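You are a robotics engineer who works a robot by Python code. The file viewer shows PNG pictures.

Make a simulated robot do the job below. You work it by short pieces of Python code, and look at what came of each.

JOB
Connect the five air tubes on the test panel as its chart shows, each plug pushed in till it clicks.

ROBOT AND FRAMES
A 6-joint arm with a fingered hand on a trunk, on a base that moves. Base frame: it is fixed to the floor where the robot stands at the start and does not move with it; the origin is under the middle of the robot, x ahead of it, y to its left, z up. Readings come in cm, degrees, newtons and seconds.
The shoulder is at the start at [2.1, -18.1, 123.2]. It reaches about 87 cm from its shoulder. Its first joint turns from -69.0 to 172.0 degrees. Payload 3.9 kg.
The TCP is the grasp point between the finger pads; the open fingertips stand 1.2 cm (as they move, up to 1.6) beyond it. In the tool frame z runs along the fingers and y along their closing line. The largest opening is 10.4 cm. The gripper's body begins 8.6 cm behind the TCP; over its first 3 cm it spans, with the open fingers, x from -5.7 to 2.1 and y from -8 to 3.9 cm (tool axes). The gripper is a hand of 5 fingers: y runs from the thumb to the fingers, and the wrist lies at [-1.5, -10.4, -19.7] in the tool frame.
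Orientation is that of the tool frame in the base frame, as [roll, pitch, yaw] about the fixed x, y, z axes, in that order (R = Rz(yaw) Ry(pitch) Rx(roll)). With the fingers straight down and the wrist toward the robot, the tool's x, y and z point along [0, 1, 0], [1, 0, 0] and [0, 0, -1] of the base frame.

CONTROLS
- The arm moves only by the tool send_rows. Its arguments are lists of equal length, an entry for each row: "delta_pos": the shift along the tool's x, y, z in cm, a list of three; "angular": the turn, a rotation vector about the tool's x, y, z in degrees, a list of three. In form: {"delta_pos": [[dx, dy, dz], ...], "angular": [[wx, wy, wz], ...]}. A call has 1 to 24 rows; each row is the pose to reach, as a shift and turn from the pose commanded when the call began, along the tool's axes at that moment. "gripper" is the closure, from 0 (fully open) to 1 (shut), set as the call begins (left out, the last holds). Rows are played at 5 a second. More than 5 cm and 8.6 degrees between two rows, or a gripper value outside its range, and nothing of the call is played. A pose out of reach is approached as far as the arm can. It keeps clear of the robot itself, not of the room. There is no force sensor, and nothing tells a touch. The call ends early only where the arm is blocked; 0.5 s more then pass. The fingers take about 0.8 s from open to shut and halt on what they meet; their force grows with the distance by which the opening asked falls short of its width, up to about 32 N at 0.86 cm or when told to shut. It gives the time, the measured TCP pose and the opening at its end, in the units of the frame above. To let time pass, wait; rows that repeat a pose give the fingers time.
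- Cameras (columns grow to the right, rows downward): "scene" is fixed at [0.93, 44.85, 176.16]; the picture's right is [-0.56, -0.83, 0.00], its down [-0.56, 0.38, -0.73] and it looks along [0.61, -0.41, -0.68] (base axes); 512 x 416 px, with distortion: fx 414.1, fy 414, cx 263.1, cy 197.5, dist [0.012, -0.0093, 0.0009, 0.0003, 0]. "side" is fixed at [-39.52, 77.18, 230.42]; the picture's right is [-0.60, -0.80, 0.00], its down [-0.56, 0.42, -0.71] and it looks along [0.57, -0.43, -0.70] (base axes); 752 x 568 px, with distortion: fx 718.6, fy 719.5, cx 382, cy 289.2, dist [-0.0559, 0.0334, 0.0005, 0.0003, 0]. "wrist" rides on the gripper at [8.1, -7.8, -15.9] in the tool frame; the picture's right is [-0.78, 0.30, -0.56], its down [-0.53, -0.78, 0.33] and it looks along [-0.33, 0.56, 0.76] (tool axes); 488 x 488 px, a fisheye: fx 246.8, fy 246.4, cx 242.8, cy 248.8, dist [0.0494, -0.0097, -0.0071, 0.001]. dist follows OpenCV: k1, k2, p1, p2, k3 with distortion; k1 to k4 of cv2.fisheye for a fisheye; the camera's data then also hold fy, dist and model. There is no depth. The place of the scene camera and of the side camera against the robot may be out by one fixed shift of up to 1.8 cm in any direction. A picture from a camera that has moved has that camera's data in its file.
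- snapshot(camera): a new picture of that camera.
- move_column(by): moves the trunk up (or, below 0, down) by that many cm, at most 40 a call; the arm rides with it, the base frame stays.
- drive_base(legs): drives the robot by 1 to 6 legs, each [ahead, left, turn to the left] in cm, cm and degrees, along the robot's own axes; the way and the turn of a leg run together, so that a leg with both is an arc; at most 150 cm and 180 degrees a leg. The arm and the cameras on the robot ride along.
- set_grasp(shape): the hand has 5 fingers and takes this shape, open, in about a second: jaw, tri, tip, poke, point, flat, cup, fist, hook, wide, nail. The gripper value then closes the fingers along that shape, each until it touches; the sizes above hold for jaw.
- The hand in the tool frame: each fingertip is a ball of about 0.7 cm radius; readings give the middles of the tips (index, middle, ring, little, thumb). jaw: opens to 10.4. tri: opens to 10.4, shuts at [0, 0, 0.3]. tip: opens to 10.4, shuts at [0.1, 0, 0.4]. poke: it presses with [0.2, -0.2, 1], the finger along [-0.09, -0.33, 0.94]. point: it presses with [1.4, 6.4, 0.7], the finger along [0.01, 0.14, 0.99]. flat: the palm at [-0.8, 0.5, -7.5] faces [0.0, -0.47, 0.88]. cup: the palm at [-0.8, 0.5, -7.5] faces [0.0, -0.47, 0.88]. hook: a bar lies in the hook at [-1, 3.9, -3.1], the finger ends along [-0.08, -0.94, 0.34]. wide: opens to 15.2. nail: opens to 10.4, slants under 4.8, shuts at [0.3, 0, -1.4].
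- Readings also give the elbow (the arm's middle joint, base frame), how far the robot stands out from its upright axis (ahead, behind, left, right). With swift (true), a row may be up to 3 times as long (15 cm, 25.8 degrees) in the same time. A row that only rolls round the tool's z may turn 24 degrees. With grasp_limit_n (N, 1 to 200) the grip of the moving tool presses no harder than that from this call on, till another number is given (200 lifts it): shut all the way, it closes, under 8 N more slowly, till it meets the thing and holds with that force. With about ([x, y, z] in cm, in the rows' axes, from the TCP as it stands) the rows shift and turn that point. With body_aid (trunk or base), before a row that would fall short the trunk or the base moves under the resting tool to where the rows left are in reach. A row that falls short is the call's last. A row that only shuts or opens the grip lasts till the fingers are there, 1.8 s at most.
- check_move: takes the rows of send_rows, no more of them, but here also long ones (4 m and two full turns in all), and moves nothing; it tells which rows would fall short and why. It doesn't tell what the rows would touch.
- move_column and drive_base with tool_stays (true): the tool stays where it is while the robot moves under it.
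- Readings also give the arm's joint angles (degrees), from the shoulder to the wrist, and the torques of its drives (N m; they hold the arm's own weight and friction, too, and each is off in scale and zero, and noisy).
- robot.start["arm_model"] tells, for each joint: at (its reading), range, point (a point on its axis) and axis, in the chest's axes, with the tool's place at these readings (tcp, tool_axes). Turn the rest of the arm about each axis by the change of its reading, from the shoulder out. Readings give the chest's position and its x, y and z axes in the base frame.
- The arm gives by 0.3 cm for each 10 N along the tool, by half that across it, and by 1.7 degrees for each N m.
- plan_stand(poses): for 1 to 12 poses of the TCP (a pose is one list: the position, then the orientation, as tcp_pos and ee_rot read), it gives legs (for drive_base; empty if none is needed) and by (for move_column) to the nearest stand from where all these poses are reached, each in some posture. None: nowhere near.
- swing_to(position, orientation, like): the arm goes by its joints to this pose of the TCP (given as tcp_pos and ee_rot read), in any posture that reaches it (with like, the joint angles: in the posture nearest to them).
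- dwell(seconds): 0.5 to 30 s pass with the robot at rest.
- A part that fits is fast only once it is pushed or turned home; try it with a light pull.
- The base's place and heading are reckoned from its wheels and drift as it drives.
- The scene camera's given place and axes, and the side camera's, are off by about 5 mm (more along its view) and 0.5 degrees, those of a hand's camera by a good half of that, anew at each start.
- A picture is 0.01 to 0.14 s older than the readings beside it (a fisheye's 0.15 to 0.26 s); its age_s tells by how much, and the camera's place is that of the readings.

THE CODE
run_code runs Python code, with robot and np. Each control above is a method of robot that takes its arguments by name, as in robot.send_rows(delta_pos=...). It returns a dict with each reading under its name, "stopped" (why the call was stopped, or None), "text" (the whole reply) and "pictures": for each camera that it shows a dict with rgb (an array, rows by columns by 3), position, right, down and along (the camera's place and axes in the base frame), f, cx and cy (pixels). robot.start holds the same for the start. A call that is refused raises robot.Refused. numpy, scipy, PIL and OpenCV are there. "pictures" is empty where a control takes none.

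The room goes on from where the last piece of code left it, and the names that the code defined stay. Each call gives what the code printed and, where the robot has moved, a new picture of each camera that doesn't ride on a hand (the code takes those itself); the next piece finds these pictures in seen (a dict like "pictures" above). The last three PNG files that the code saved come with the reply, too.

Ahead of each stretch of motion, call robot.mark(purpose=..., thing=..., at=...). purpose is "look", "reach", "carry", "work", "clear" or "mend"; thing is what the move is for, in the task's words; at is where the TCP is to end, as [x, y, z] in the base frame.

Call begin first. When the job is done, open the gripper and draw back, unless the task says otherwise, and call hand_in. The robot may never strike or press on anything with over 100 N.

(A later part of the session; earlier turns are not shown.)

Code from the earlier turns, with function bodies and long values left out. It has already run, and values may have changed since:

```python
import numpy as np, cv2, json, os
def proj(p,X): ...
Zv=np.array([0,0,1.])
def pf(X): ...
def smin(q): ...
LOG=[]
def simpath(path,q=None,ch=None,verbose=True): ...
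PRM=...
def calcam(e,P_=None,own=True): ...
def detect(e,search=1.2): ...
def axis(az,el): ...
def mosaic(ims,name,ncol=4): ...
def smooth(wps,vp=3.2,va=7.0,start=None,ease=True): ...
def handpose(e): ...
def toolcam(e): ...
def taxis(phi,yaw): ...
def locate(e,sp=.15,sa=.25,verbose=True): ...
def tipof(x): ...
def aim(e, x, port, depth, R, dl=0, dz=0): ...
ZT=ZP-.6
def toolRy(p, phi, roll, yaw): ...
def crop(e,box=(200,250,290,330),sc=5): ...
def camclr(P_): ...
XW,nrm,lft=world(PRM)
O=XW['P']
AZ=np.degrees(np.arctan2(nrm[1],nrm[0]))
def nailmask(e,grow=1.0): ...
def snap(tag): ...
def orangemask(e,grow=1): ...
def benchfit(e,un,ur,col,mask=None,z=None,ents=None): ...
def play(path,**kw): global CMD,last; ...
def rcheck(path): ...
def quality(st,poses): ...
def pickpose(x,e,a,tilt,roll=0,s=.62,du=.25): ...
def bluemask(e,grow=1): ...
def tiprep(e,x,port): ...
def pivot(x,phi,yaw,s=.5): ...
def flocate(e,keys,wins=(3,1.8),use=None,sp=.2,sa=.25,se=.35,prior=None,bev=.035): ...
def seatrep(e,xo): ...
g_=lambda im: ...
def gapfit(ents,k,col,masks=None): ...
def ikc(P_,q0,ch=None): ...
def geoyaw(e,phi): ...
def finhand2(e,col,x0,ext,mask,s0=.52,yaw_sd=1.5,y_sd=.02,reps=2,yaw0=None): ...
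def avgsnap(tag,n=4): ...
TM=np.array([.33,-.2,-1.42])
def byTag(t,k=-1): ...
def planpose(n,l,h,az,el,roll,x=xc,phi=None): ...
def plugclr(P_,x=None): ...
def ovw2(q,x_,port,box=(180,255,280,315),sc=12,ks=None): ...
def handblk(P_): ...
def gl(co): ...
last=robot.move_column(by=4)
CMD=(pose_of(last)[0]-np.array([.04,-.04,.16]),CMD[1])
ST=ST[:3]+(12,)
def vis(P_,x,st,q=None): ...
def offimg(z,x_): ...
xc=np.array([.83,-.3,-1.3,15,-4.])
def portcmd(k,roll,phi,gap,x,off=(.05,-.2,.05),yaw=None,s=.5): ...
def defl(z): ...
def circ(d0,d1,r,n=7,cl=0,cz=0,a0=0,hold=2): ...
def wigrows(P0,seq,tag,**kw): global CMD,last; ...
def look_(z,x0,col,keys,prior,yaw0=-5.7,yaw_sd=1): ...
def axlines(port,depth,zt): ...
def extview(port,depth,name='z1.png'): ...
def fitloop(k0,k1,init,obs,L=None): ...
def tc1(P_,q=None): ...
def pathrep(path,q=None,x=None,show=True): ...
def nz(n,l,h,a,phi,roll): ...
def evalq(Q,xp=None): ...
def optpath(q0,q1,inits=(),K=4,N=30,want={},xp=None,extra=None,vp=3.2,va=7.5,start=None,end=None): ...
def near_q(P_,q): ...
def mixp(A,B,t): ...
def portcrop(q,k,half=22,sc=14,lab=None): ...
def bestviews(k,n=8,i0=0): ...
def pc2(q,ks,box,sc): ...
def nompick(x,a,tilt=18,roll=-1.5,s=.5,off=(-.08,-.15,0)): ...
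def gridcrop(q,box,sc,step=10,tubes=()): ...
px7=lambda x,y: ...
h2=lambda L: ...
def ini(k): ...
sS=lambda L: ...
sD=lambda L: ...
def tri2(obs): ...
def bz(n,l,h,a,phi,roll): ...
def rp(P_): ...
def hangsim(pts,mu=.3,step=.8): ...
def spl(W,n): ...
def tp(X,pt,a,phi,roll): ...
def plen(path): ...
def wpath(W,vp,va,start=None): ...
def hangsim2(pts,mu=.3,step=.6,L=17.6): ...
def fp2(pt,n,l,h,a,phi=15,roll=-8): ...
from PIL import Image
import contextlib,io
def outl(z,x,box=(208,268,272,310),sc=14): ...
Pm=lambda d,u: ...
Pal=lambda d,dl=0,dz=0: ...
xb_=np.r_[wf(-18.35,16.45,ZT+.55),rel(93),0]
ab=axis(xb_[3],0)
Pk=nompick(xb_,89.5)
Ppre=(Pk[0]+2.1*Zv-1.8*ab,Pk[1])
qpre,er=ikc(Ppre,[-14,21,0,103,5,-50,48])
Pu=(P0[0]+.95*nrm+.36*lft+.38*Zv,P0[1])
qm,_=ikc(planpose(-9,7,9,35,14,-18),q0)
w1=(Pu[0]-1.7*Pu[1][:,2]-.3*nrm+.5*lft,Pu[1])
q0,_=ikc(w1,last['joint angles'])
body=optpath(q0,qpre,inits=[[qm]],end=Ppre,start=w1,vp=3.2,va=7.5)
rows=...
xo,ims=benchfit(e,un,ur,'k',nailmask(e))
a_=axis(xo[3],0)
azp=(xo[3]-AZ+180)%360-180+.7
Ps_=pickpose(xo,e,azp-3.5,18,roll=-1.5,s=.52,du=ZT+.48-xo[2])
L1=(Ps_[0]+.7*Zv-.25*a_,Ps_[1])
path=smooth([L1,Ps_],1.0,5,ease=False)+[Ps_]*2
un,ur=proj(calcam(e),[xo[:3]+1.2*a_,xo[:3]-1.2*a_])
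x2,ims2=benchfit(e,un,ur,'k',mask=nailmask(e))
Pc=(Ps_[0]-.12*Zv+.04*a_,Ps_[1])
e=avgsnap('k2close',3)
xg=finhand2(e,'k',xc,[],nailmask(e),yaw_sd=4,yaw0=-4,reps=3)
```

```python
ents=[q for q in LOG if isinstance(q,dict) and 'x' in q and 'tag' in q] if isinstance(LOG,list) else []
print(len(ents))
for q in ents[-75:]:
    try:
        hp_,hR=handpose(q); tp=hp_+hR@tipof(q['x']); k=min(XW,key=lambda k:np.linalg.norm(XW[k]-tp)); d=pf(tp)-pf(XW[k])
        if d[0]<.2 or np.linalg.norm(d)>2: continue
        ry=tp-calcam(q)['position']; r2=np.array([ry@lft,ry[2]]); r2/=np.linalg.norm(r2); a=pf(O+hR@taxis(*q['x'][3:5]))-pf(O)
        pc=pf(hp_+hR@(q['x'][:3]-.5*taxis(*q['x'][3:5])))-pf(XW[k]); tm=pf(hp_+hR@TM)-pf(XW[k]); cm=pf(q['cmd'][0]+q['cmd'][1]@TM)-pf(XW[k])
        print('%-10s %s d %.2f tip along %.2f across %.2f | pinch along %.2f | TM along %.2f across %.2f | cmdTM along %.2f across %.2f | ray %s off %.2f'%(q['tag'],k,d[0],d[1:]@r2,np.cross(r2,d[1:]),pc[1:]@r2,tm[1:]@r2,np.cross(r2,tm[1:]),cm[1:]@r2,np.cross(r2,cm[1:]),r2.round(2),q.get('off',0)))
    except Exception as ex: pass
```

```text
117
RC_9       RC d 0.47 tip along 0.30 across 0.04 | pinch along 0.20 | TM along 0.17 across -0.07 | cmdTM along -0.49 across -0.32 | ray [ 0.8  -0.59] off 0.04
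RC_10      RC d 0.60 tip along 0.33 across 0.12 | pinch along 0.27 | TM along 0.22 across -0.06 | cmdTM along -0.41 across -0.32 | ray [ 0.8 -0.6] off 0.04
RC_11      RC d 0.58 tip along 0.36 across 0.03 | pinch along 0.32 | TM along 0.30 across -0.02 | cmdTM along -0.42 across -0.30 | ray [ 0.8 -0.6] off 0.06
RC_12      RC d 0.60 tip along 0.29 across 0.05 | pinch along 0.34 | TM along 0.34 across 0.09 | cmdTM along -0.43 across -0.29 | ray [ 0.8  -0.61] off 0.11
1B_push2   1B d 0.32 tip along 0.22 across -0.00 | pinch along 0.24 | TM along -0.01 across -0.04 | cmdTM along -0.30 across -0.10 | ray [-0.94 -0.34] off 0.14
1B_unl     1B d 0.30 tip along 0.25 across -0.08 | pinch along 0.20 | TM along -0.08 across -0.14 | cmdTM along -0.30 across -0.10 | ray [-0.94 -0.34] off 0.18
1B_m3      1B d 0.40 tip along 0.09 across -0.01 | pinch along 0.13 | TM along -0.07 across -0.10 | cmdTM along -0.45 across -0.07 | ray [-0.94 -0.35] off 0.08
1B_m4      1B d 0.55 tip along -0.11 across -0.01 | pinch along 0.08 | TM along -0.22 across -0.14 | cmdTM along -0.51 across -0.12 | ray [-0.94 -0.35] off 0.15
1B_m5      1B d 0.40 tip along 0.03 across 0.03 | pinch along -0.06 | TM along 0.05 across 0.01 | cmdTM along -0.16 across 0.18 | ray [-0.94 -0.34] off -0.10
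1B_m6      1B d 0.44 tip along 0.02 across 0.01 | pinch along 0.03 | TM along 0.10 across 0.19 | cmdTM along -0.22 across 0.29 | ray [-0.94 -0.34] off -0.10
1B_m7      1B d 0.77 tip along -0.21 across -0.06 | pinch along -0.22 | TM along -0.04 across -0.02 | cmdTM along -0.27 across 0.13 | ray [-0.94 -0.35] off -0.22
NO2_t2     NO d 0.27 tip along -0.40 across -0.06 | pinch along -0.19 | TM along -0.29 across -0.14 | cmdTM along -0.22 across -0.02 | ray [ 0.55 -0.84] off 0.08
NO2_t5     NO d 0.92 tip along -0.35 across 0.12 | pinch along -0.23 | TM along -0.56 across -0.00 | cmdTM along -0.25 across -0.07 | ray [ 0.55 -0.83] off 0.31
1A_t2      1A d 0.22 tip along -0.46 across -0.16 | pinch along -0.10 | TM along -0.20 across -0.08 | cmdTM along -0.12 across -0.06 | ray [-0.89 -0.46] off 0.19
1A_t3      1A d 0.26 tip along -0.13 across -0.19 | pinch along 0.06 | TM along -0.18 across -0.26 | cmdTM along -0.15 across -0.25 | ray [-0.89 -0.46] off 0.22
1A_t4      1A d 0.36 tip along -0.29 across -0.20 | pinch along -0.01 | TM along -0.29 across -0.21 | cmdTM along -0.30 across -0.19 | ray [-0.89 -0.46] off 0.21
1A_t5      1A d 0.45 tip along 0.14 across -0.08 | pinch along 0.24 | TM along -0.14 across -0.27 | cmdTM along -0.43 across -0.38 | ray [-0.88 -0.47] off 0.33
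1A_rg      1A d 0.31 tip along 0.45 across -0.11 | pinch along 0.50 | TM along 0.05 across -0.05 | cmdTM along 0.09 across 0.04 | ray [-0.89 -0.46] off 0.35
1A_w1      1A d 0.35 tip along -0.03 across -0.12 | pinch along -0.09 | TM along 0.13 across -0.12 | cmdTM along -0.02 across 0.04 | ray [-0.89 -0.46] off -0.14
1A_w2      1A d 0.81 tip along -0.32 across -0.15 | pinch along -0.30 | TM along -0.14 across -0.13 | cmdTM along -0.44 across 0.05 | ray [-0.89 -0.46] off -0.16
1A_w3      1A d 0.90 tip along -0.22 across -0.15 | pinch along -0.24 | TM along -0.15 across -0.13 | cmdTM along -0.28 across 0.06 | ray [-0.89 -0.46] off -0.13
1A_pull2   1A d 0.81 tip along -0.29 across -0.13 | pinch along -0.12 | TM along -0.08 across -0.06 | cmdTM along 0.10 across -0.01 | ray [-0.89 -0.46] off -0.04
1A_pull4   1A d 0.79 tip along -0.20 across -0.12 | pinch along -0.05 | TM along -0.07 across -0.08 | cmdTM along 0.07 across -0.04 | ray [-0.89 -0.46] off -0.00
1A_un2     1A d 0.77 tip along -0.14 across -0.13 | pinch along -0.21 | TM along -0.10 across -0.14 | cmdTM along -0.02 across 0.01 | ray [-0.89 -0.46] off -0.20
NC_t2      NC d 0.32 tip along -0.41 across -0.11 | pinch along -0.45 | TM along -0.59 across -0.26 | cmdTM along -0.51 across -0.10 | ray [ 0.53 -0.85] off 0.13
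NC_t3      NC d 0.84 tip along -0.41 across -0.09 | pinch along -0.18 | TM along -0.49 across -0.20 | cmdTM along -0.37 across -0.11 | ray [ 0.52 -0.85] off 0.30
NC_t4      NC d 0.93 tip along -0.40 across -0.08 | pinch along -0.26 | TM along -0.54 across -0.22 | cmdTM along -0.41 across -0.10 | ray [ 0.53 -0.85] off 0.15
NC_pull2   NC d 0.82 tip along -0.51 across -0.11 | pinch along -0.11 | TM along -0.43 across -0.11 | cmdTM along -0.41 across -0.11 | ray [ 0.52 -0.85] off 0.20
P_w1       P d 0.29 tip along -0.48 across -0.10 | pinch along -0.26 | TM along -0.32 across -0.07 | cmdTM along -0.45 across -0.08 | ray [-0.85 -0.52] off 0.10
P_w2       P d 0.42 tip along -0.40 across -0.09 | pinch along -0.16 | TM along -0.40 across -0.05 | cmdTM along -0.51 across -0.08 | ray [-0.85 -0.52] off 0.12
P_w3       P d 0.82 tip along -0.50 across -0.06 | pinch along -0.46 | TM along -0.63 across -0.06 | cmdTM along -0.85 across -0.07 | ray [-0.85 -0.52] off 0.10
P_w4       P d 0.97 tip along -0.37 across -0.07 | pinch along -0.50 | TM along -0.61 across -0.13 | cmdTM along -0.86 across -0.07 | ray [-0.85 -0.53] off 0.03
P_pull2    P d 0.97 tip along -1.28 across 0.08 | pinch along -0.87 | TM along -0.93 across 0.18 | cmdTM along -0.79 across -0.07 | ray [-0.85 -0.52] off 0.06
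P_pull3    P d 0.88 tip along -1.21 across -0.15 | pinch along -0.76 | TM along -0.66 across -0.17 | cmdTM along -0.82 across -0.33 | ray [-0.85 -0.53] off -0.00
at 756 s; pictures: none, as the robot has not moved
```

```python
port='OUT'; ROLL=12; xck=xg.copy()
PE=portcmd(port,ROLL,27,1.1,xck,off=(-.05,-.1,.15),yaw=-6); sc_,qq=quality(ST,[PE])
w0=(Pc[0]+1.2*Zv-.2*a_,Pc[1]); q0,_=ikc(w0,last['joint angles'])
qs=[]; q_=q0
for m in (planpose(-14,17.5,5,62,14,3),planpose(-9,18.3,9,28,20,8)): q_,er=ikc(m,q_); qs.append(q_)
body=optpath(q0,qq[0],inits=[qs],end=PE,xp=xck,start=w0,vp=2.4,va=6.0,want={'tubeH':2.0})
carry=smooth([w0],.9,7,start=Pc,ease=False)+body+[PE]*3
rows,qn=pathrep(carry); print([plugclr(p,xck)[0] for p in carry])
```

```text
cost 6.1 {'tubeH': 6.2, 'tubeA': 5.4, 'blk': 0.7, 'cam': 5.1, 'bench': 0.9, 'arm': 11.1, 'smin': 8.6, 'marg': 23.9, 'self': 7.9, 'body': 3.0}
q_end [ 34.   7.  63. -28. -91. 128.] err 0.00 armclr 10.9 handclr 0.4 smin 8.5 maxstep 6 margin 24
[-18.1  16.1   1. ] [92.   2.9 -1.6] smin 8.5 (5.5, 'b2', 'arm10') (13.2, 'knob') cam 16.1 self 8
[-18.1  16.    1.6] [92.   2.9 -1.6] smin 8.6 (5.4, 'b2', 'arm10') (13.2, 'knob') cam 16.7 self 8
[-17.9  16.    1.8] [90.6  3.1 -1.5] smin 8.7 (5.4, 'b2', 'arm10') (13.0, 'knob') cam 16.9 self 8
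[-17.2  16.1   2.1] [86.6  3.8 -1. ] smin 8.9 (5.5, 'b2', 'arm10') (12.3, 'reg') cam 17.4 self 8
[-16.2  16.2   2.7] [81.   4.8 -0.3] smin 9.1 (5.7, 'b2', 'arm10') (11.4, 'reg') cam 18.1 self 9
[-15.2  16.4   3.3] [75.4  5.7  0.4] smin 9.3 (6.0, 'b2', 'arm10') (10.5, 'reg') cam 18.8 self 9
[-14.3  16.5   3.8] [69.7  6.6  1.1] smin 9.4 (6.2, 'o2', 3) (9.7, 'reg') cam 18.6 self 10
[-13.3  16.6   4.4] [63.9  7.3  1.9] smin 9.5 (6.2, 'o2', 3) (9.0, 'reg') cam 17.4 self 10
[-12.4  16.8   5. ] [58.2  7.9  2.8] smin 9.7 (6.1, 'o2', 4) (8.4, 'reg') cam 16.1 self 11
[-11.4  16.9   5.5] [52.4  8.5  3.7] smin 9.8 (6.0, 'o2', 4) (7.8, 'reg') cam 14.5 self 11
[-10.5  17.1   6.1] [46.6  9.1  4.7] smin 9.9 (6.0, 'o2', 4) (7.3, 'reg') cam 13.1 self 12
[-9.6 17.2  6.7] [40.8  9.5  5.6] smin 10.1 (6.1, 'o2', 4) (6.8, 'reg') cam 11.8 self 12
[-8.7 17.4  7.2] [35.1  9.8  6.5] smin 10.2 (6.2, 'o2', 4) (6.4, 'reg') cam 10.6 self 13
[-7.9 17.5  7.8] [29.5 10.1  7.2] smin 10.4 (6.4, 'o2', 4) (5.9, 'reg') cam 9.7 self 13
[-7.2 17.7  8.3] [24.1 10.2  7.9] smin 10.5 (6.7, 'o2', 4) (5.4, 'reg') cam 8.9 self 13
[-6.4 17.9  8.8] [18.6 10.4  8.5] smin 10.5 (7.0, 'o2', 5) (4.9, 'reg') cam 8.3 self 14
[-5.7 18.1  9.4] [12.9 10.6  9.2] smin 10.4 (7.2, 'o2', 5) (4.5, 'reg') cam 7.2 self 14
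[-4.9 18.4  9.9] [ 7.1 10.8  9.9] smin 10.2 (7.4, 'o2', 5) (4.1, 'reg') cam 6.2 self 14
[-4.1 18.6 10.5] [ 1.3 11.1 10.6] smin 9.7 (7.5, 'o2', 5) (3.3, 'reg') cam 5.4 self 15
[-3.6 18.7 10.9] [-2.9 11.3 11.2] smin 9.4 (7.6, 'o2', 5) (2.5, 'reg') cam 5.0 self 15
[-3.5 18.8 11.1] [-4.4 11.4 11.4] smin 9.2 (7.7, 'o2', 5) (2.3, 'reg') cam 4.8 self 15
[-3.5 18.8 11.1] [-4.4 11.4 11.4] smin 9.2 (7.7, 'o2', 5) (2.3, 'reg') cam 4.8 self 15
[-3.5 18.8 11.1] [-4.4 11.4 11.4] smin 9.2 (7.7, 'o2', 5) (2.3, 'reg') cam 4.8 self 15
[-3.5 18.8 11.1] [-4.4 11.4 11.4] smin 9.2 (7.7, 'o2', 5) (2.3, 'reg') cam 4.8 self 15
[18.3, 18.2, 17.9, 17.1, 15.9, 14.7, 13.6, 12.5, 11.4, 10.2, 9.1, 7.9, 6.7, 5.7, 4.8, 3.9, 3.0, 2.2, 1.5, 0.9, 0.8, 0.8, 0.8, 0.8]
at 756 s; pictures: none, as the robot has not moved
```

```python
assert rows[:,9].min()>3 and 'every row' in rcheck(carry)
robot.mark(purpose='carry',thing='other plug of the black tube to REGULATOR OUT',at=list(map(float,PE[0])))
play(carry,gripper=1.0,grasp_limit_n=12)
e1_=e=avgsnap('OUTpre',8); detect(e); locate(e,sp=.25); flocate(e,['reg','valve','nest'],prior=PRM[f"p{e['i']}"],sp=.25); print(last['fingertips'])
Image.fromarray(e['rgb']).resize((976,976),Image.LANCZOS).save('w.png'); Image.fromarray(g_(crop(e,(180,245,290,325),10))).save('z0.png'); extview(port,-1.1)
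```

```text
check: every row is in reach | fingertips at the last pose, as now bent (base frame): [[60.4, 32.6, 96.9], [57.7, 33.3, 100.3], [55.8, 33.6, 100.3], [54.6, 33.7, 100.3], [60.3, 34.8, 97.5]]
t 761.4 stop None tcp [60.73 33.79 95.7 ] err(n,l,z) [-0.12 -0.09 -0.08] rot err [-0.19  0.13  0.04] gap 0.65 tips [0.49, 0.99, -1.31] [0.32, -1.33, -1.61]
   q [33.9, 6.6, 0.0, 64.6, -28.4, -92.5, 127.4] tq [15.95, 2.89, 0.76, 6.71, -1.31, 0.04, 0.13]
locate [] res px None corr [0. 0. 0. 0. 0. 0.] hand-cmd(n,l,z) [-0.12 -0.09 -0.08] [-0.19  0.13  0.04]
flocate n 94 corr [-0.06  0.03  0.   -0.12  0.08  0.06] hand-cmd [-0.2  -0.09 -0.06] sd [0.03 0.03 0.03]
[[0.49, 0.99, -1.31], [-0.7, -0.24, -5.87], [-2.57, -0.49, -6.49], [-3.74, -0.56, -7.02], [0.32, -1.33, -1.61]]
at 764 s; pictures: scene, side, w.png, z0.png, z1.png
```

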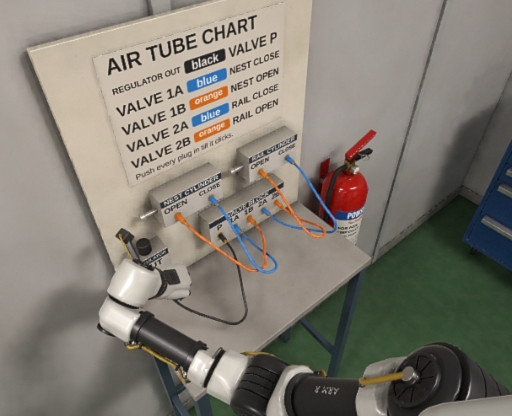

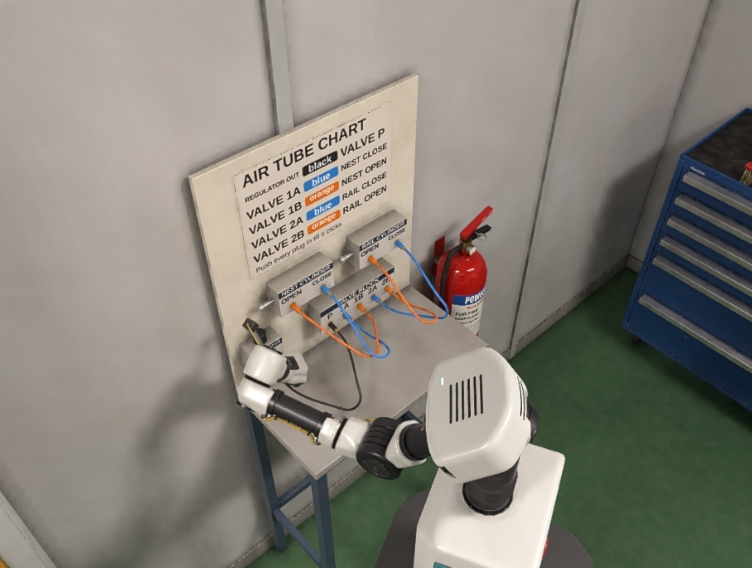

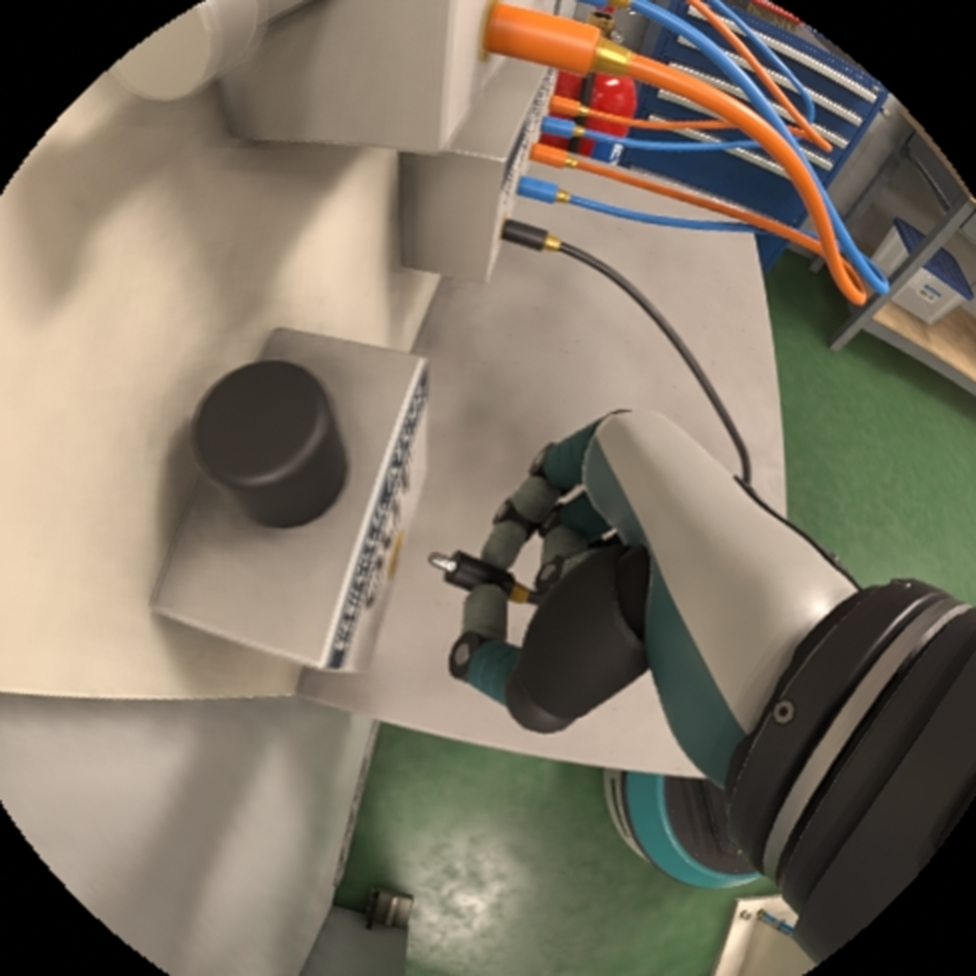

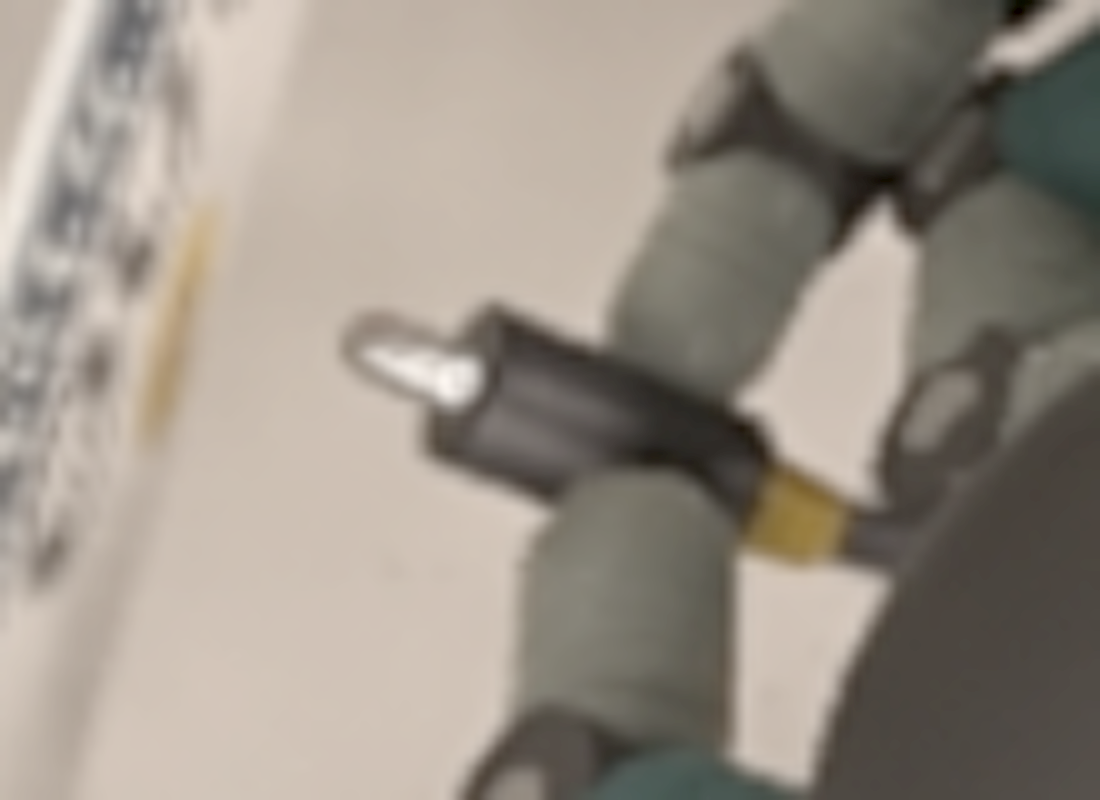

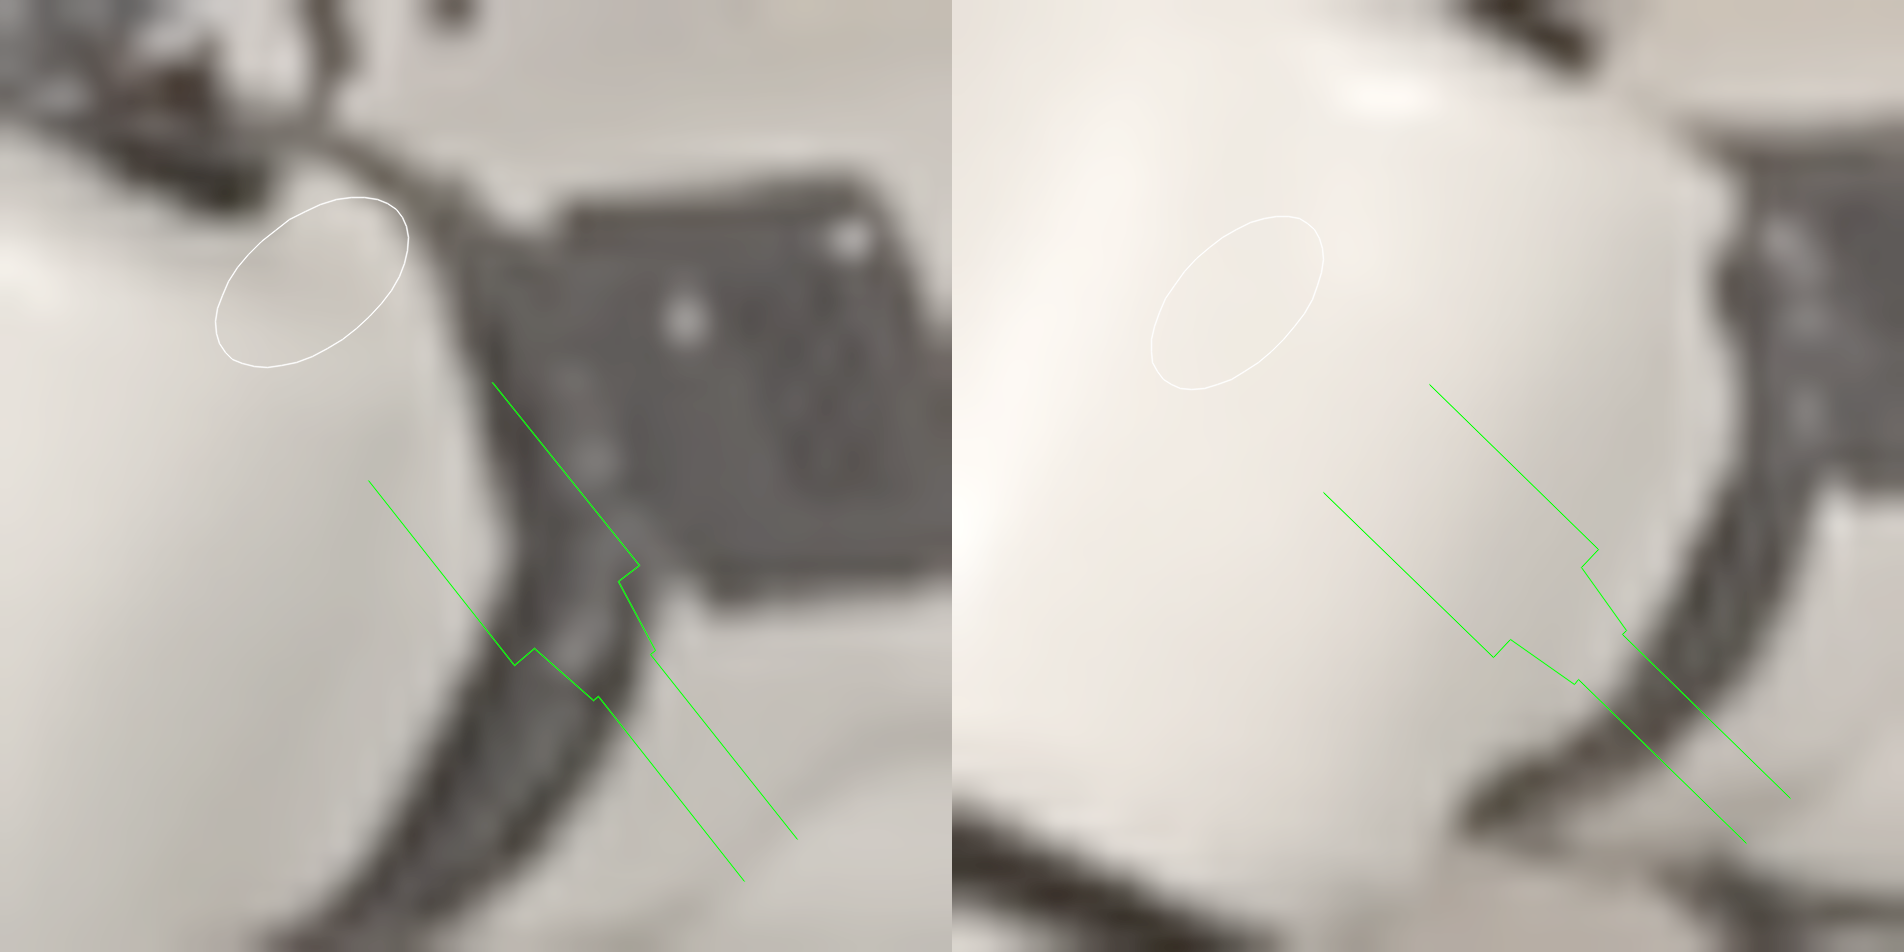

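```python
m_=nailmask(e)|bluemask(e,0)|orangemask(e,0)
res_=[]
for y0 in (-9,-7,-5,-3,-1):
    xh_=finhand2(e,'k',pivot(xck,0,y0,s=.5),[],m_,yaw_sd=.3,yaw0=y0,reps=3); tiprep(e,xh_,port); res_.append(xh_)
print(geoyaw(e,0))
mosaic([g_(g_(crop(e,(208,268,272,310),14)))]+[outl(e,x) for x in res_],'z1.png',ncol=2)
gapfit([e],'P','k'); gapfit([e],'1A','b'); gapfit([e],'1B','o')
Image.fromarray(np.hstack([portcrop(e,'P'),portcrop(e,'1A')])).save('z2.png')
```

```text
OUTpre C [ 0.8  -0.29 -1.31] phi 1.0 yaw -9.1 (prior -9.0) s 0.41 off 0.14 rms 3.06 tip [ 2.87 -0.62 -1.28]
tip-port [-1.41 -0.05  0.78] dir left -1.4 up 24.9 deg
OUTpre C [ 0.78 -0.26 -1.26] phi 3.1 yaw -7.9 (prior -7.0) s 0.39 off 0.18 rms 3.08 tip [ 2.85 -0.55 -1.15]
tip-port [-1.38 -0.09  0.65] dir left -2.2 up 22.9 deg
OUTpre C [ 0.8  -0.28 -1.29] phi 1.8 yaw -8.8 (prior -5.0) s 0.41 off 0.16 rms 3.13 tip [ 2.87 -0.6  -1.22]
tip-port [-1.39 -0.06  0.73] dir left -1.6 up 24.1 deg
OUTpre C [ 0.79 -0.28 -1.28] phi 2.5 yaw -8.4 (prior -3.0) s 0.41 off 0.16 rms 3.21 tip [ 2.87 -0.58 -1.19]
tip-port [-1.38 -0.07  0.7 ] dir left -1.8 up 23.5 deg
OUTpre C [ 0.83 -0.23 -1.18] phi 19.9 yaw -1.0 (prior -1.0) s 0.49 off 0.12 rms 3.19 tip [ 2.8  -0.26 -0.46]
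tip-port [-1.15 -0.27 -0.04] dir left -6.2 up 5.8 deg
-6.3983976367344795
P gap 0.16 l -0.03 z 0.07 az -4.3 el 2.3 rms 1.46
1A gap 0.13 l -0.04 z 0.07 az -0.6 el 0.5 rms 0.84
1B gap 0.11 l -0.03 z 0.10 az -0.3 el 1.6 rms 2.19
at 764 s; pictures: z1.png, z2.png
```

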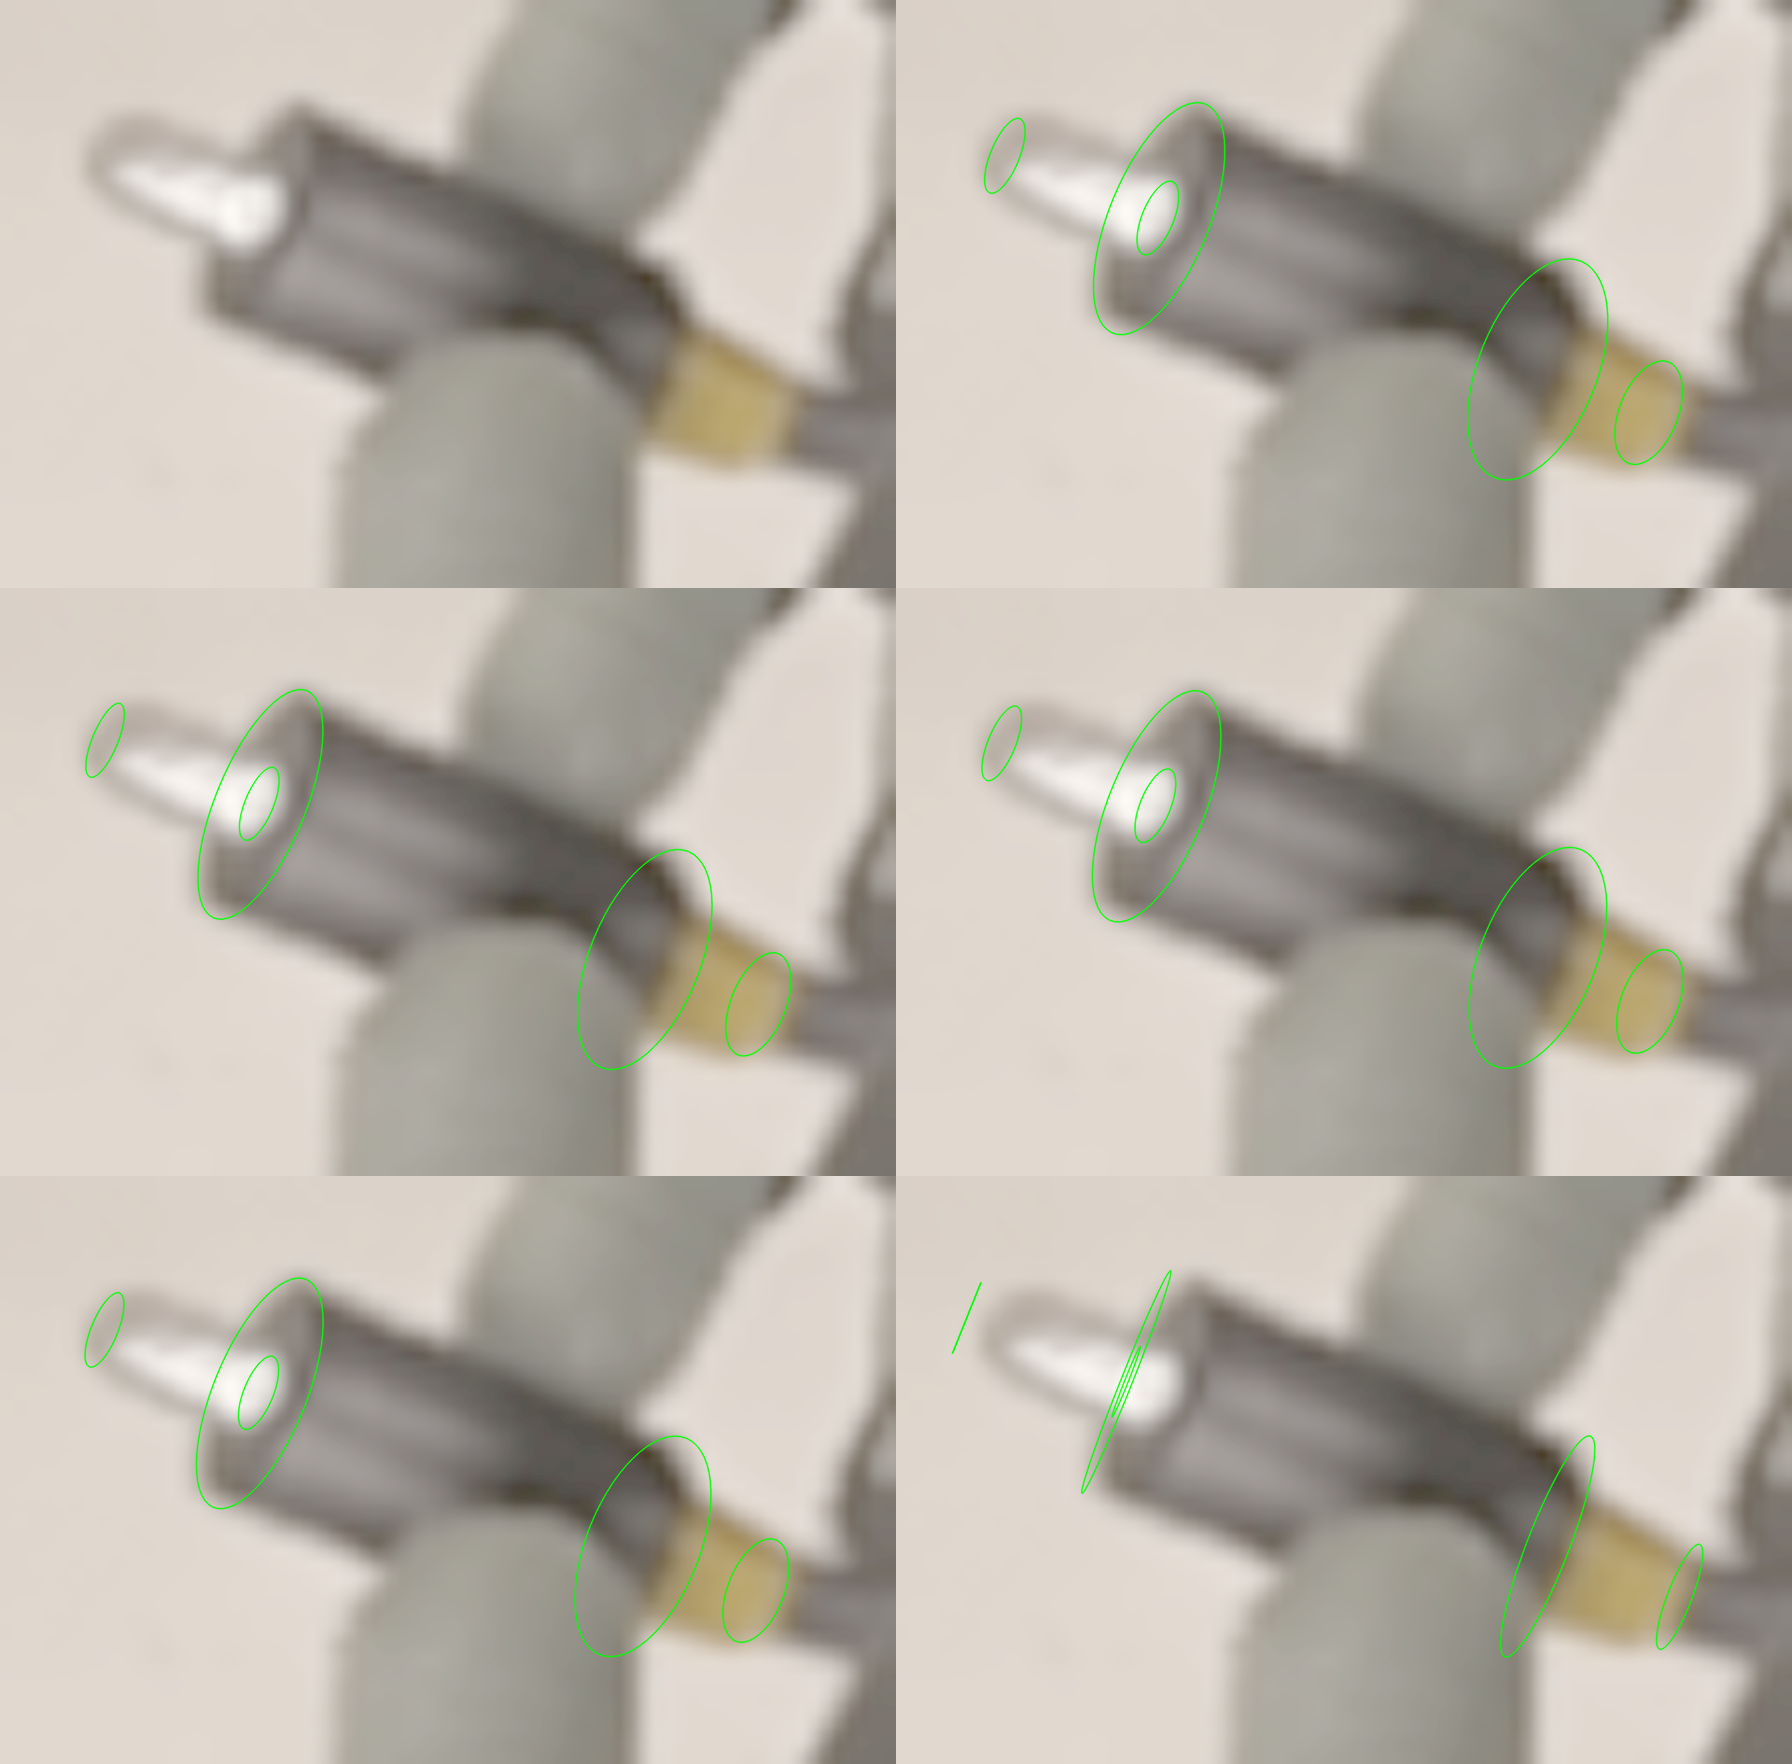

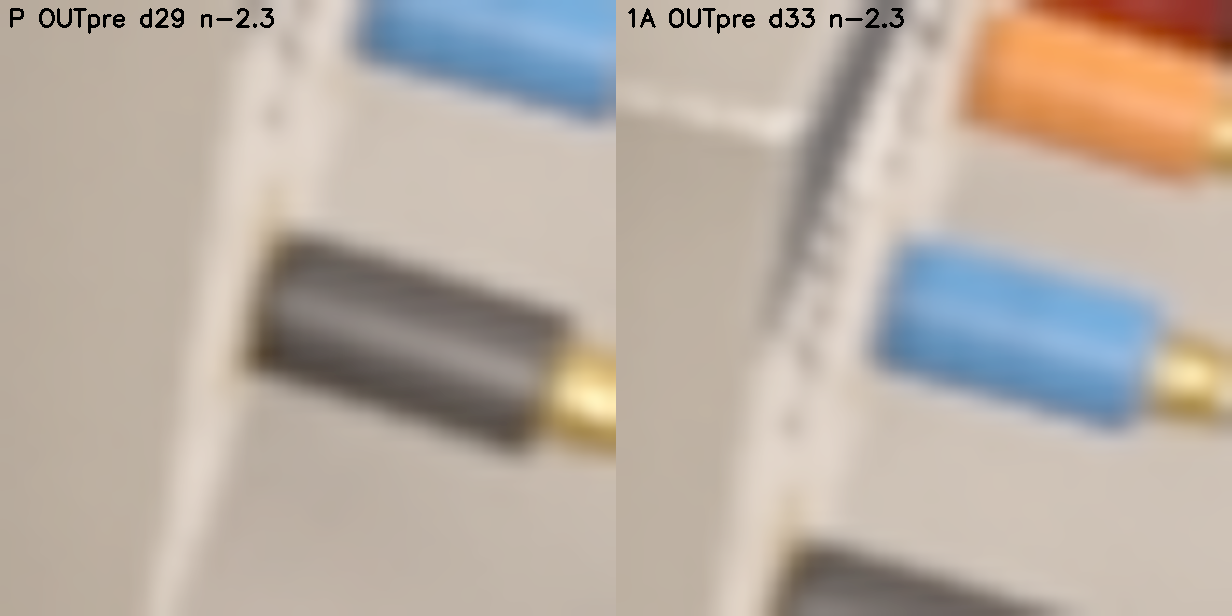

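```python
prior_=PRM[f"p{e1_['i']}"].copy()
z=snap('OUT_c'); z['rings']={}; PRM[f"p{z['i']}"]=prior_
x_=finhand2(z,'k',res_[1],[],m_,yaw_sd=.05,yaw0=-7.9,reps=1,y_sd=.01); e1_=z; xh=(x_+res_[1])/2
rt=(tipof(xh)-toolcam(z)['position']); rt/=np.linalg.norm(rt); xh[:3]+=.12*rt; tiprep(z,xh,port)
hp_,hR=handpose(z); ry=hR@rt; ry-=(ry@nrm)*nrm; ry/=np.linalg.norm(ry); rl,rz=ry@lft,ry[2]
R0=toolRy(nrm,27,ROLL,-6); Pm=lambda d,u:aim(e1_,xh,port,d,R0,dl=u*rl,dz=u*rz)
xal=pivot(xh,29,-6.5,s=.45); Pal=lambda d,dl=0,dz=0:aim(e1_,xal,port,d,toolRy(nrm,29,ROLL,-6.5),dl=dl,dz=dz)
r2=np.array([rl,rz]); hc=hp_-z['cmd'][0]
def tmrep(p): t=pf(p[0]+hc+p[1]@TM)-pf(XW[port]); return 'n %.2f along %.2f across %.2f'%(t[0],t[1:]@r2,np.cross(r2,t[1:]))
print('ray',r2,tmrep(Pal(0)))
A=Pm(.17,-.2); B=Pal(.32,-.2*rl,-.2*rz)
p1=[Pm(-.8,-.15),Pm(-.35,.14),Pm(-.05,.14),Pm(.13,.14),Pm(.15,.02),Pm(.16,-.1),A,mixp(A,B,.25),mixp(A,B,.5),mixp(A,B,.75),B,B,B]
for p in p1: print(tmrep(p),camclr(p),handblk(p))
print([camclr(Pal(d,0,.3)) for d in (.5,1.3,2.0)]); rcheck(p1)
Image.fromarray(ovw2(z,xh,port)).save('z0.png')
```

```text
OUT_c C [ 0.82 -0.31 -1.02] phi 13.1 yaw -7.9 (prior -7.9) s 0.52 off 0.33 rms 3.11 tip [ 2.85 -0.6  -0.54]
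tip-port [-1.23 -0.06  0.27] dir left -1.5 up 18.3 deg
ray [-0.23 -0.97] n -2.70 along -0.28 across -0.10
n -3.36 along 0.35 across 0.16 ('rod1', np.float64(4.66)) (1.8, 'reg')
n -2.91 along 0.64 across 0.16 ('rod1', np.float64(4.33)) (1.4, 'reg')
n -2.61 along 0.64 across 0.16 ('rod1', np.float64(4.22)) (1.1, 'reg')
n -2.43 along 0.64 across 0.16 ('panel', np.float64(4.06)) (0.9, 'reg')
n -2.41 along 0.52 across 0.16 ('panel', np.float64(4.04)) (0.9, 'reg')
n -2.40 along 0.40 across 0.16 ('panel', np.float64(4.03)) (0.9, 'reg')
n -2.39 along 0.30 across 0.16 ('panel', np.float64(4.02)) (0.9, 'reg')
n -2.38 along 0.11 across 0.10 ('panel', np.float64(4.16)) (0.9, 'reg')
n -2.38 along -0.09 across 0.03 ('panel', np.float64(4.3)) (0.9, 'reg')
n -2.38 along -0.28 across -0.03 ('panel', np.float64(4.43)) (0.9, 'reg')
n -2.38 along -0.48 across -0.10 ('panel', np.float64(4.56)) (0.8, 'reg')
n -2.38 along -0.48 across -0.10 ('panel', np.float64(4.56)) (0.8, 'reg')
n -2.38 along -0.48 across -0.10 ('panel', np.float64(4.56)) (0.8, 'reg')
[('panel', np.float64(4.38)), ('panel', np.float64(3.58)), ('panel', np.float64(2.88))]
check: every row is in reach | fingertips at the last pose, as now bent (base frame): [[62.0, 32.8, 97.6], [58.8, 33.4, 101.2], [57.0, 33.6, 101.1], [55.7, 33.7, 101.0], [61.9, 35.0, 98.2]]
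at 766 s; pictures: scene, side, z0.png
```

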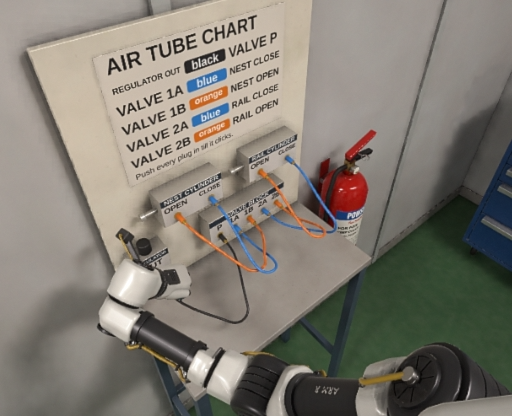

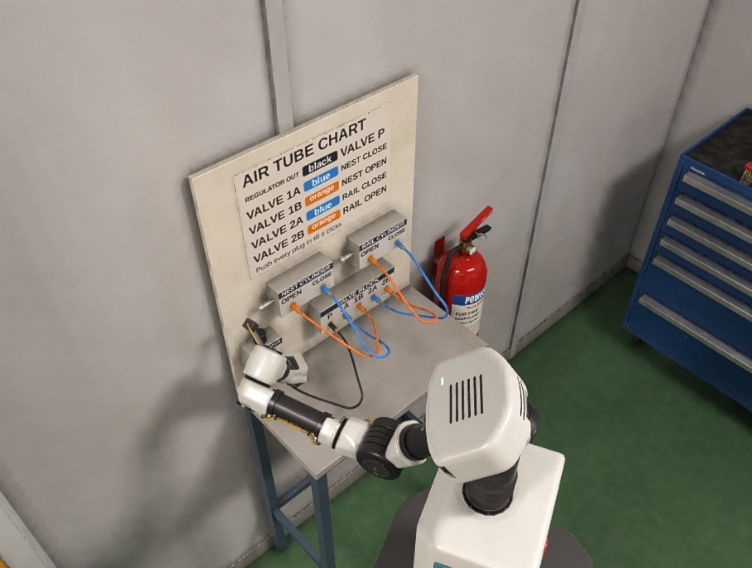

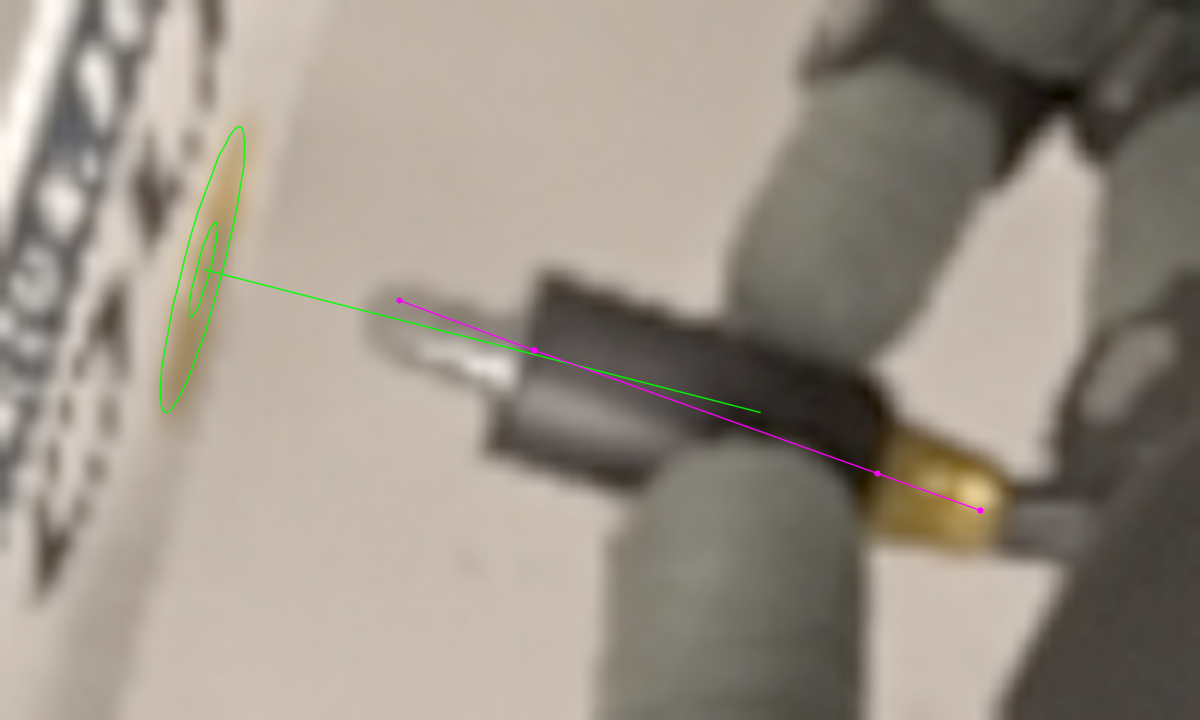

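```python
za=snap('OUT_d'); za['rings']={}; PRM[f"p{za['i']}"]=prior_
zb=snap('OUT_e'); zb['rings']={}; PRM[f"p{zb['i']}"]=prior_
print([ (q['tag'],q.get('t'),q.get('clock'),q['tips'][[0,4]].tolist()) for q in (e,z,za,zb)])
ma=nailmask(zb); rs_=[]
for y0 in (-10,-8,-6,-4):
    rs_.append(finhand2(zb,'k',x_,[],ma,yaw_sd=.05,yaw0=y0,reps=2,y_sd=.01)); tiprep(zb,rs_[-1],port)
bx=(202,268,266,310)
mosaic([g_(g_(crop(q,bx,14))) for q in (z,zb)]+[outl(zb,x,box=bx) for x in rs_],'z1.png',ncol=2)
```

```text
[('OUTpre', None, None, [[0.49, 0.99, -1.31], [0.32, -1.33, -1.61]]), ('OUT_c', None, None, [[0.49, 0.99, -1.31], [0.32, -1.33, -1.61]]), ('OUT_d', None, None, [[0.49, 0.99, -1.31], [0.32, -1.33, -1.61]]), ('OUT_e', None, None, [[0.49, 0.99, -1.31], [0.32, -1.33, -1.61]])]
OUT_e C [ 0.8  -0.34 -0.96] phi 16.9 yaw -10.0 (prior -10.0) s 0.55 off 0.36 rms 2.87 tip [ 2.78 -0.71 -0.36]
tip-port [-1.07  0.18 -0.05] dir left 2.1 up 10.4 deg
OUT_e C [ 0.79 -0.32 -0.9 ] phi 21.9 yaw -8.0 (prior -8.0) s 0.59 off 0.37 rms 2.84 tip [ 2.72 -0.61 -0.12]
tip-port [-1.03  0.13 -0.3 ] dir left 1.0 up 5.2 deg
OUT_e C [ 0.79 -0.3  -0.86] phi 25.9 yaw -6.0 (prior -6.0) s 0.61 off 0.37 rms 2.86 tip [ 2.67 -0.52  0.05]
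tip-port [-1.01  0.08 -0.5 ] dir left -0.1 up 1.0 deg
OUT_e C [ 0.8  -0.34 -0.95] phi 16.0 yaw -10.5 (prior -4.0) s 0.54 off 0.37 rms 7.56 tip [ 2.78 -0.72 -0.39]
tip-port [-1.08  0.19 -0.02] dir left 2.4 up 11.3 deg
at 768 s; pictures: z1.png
```

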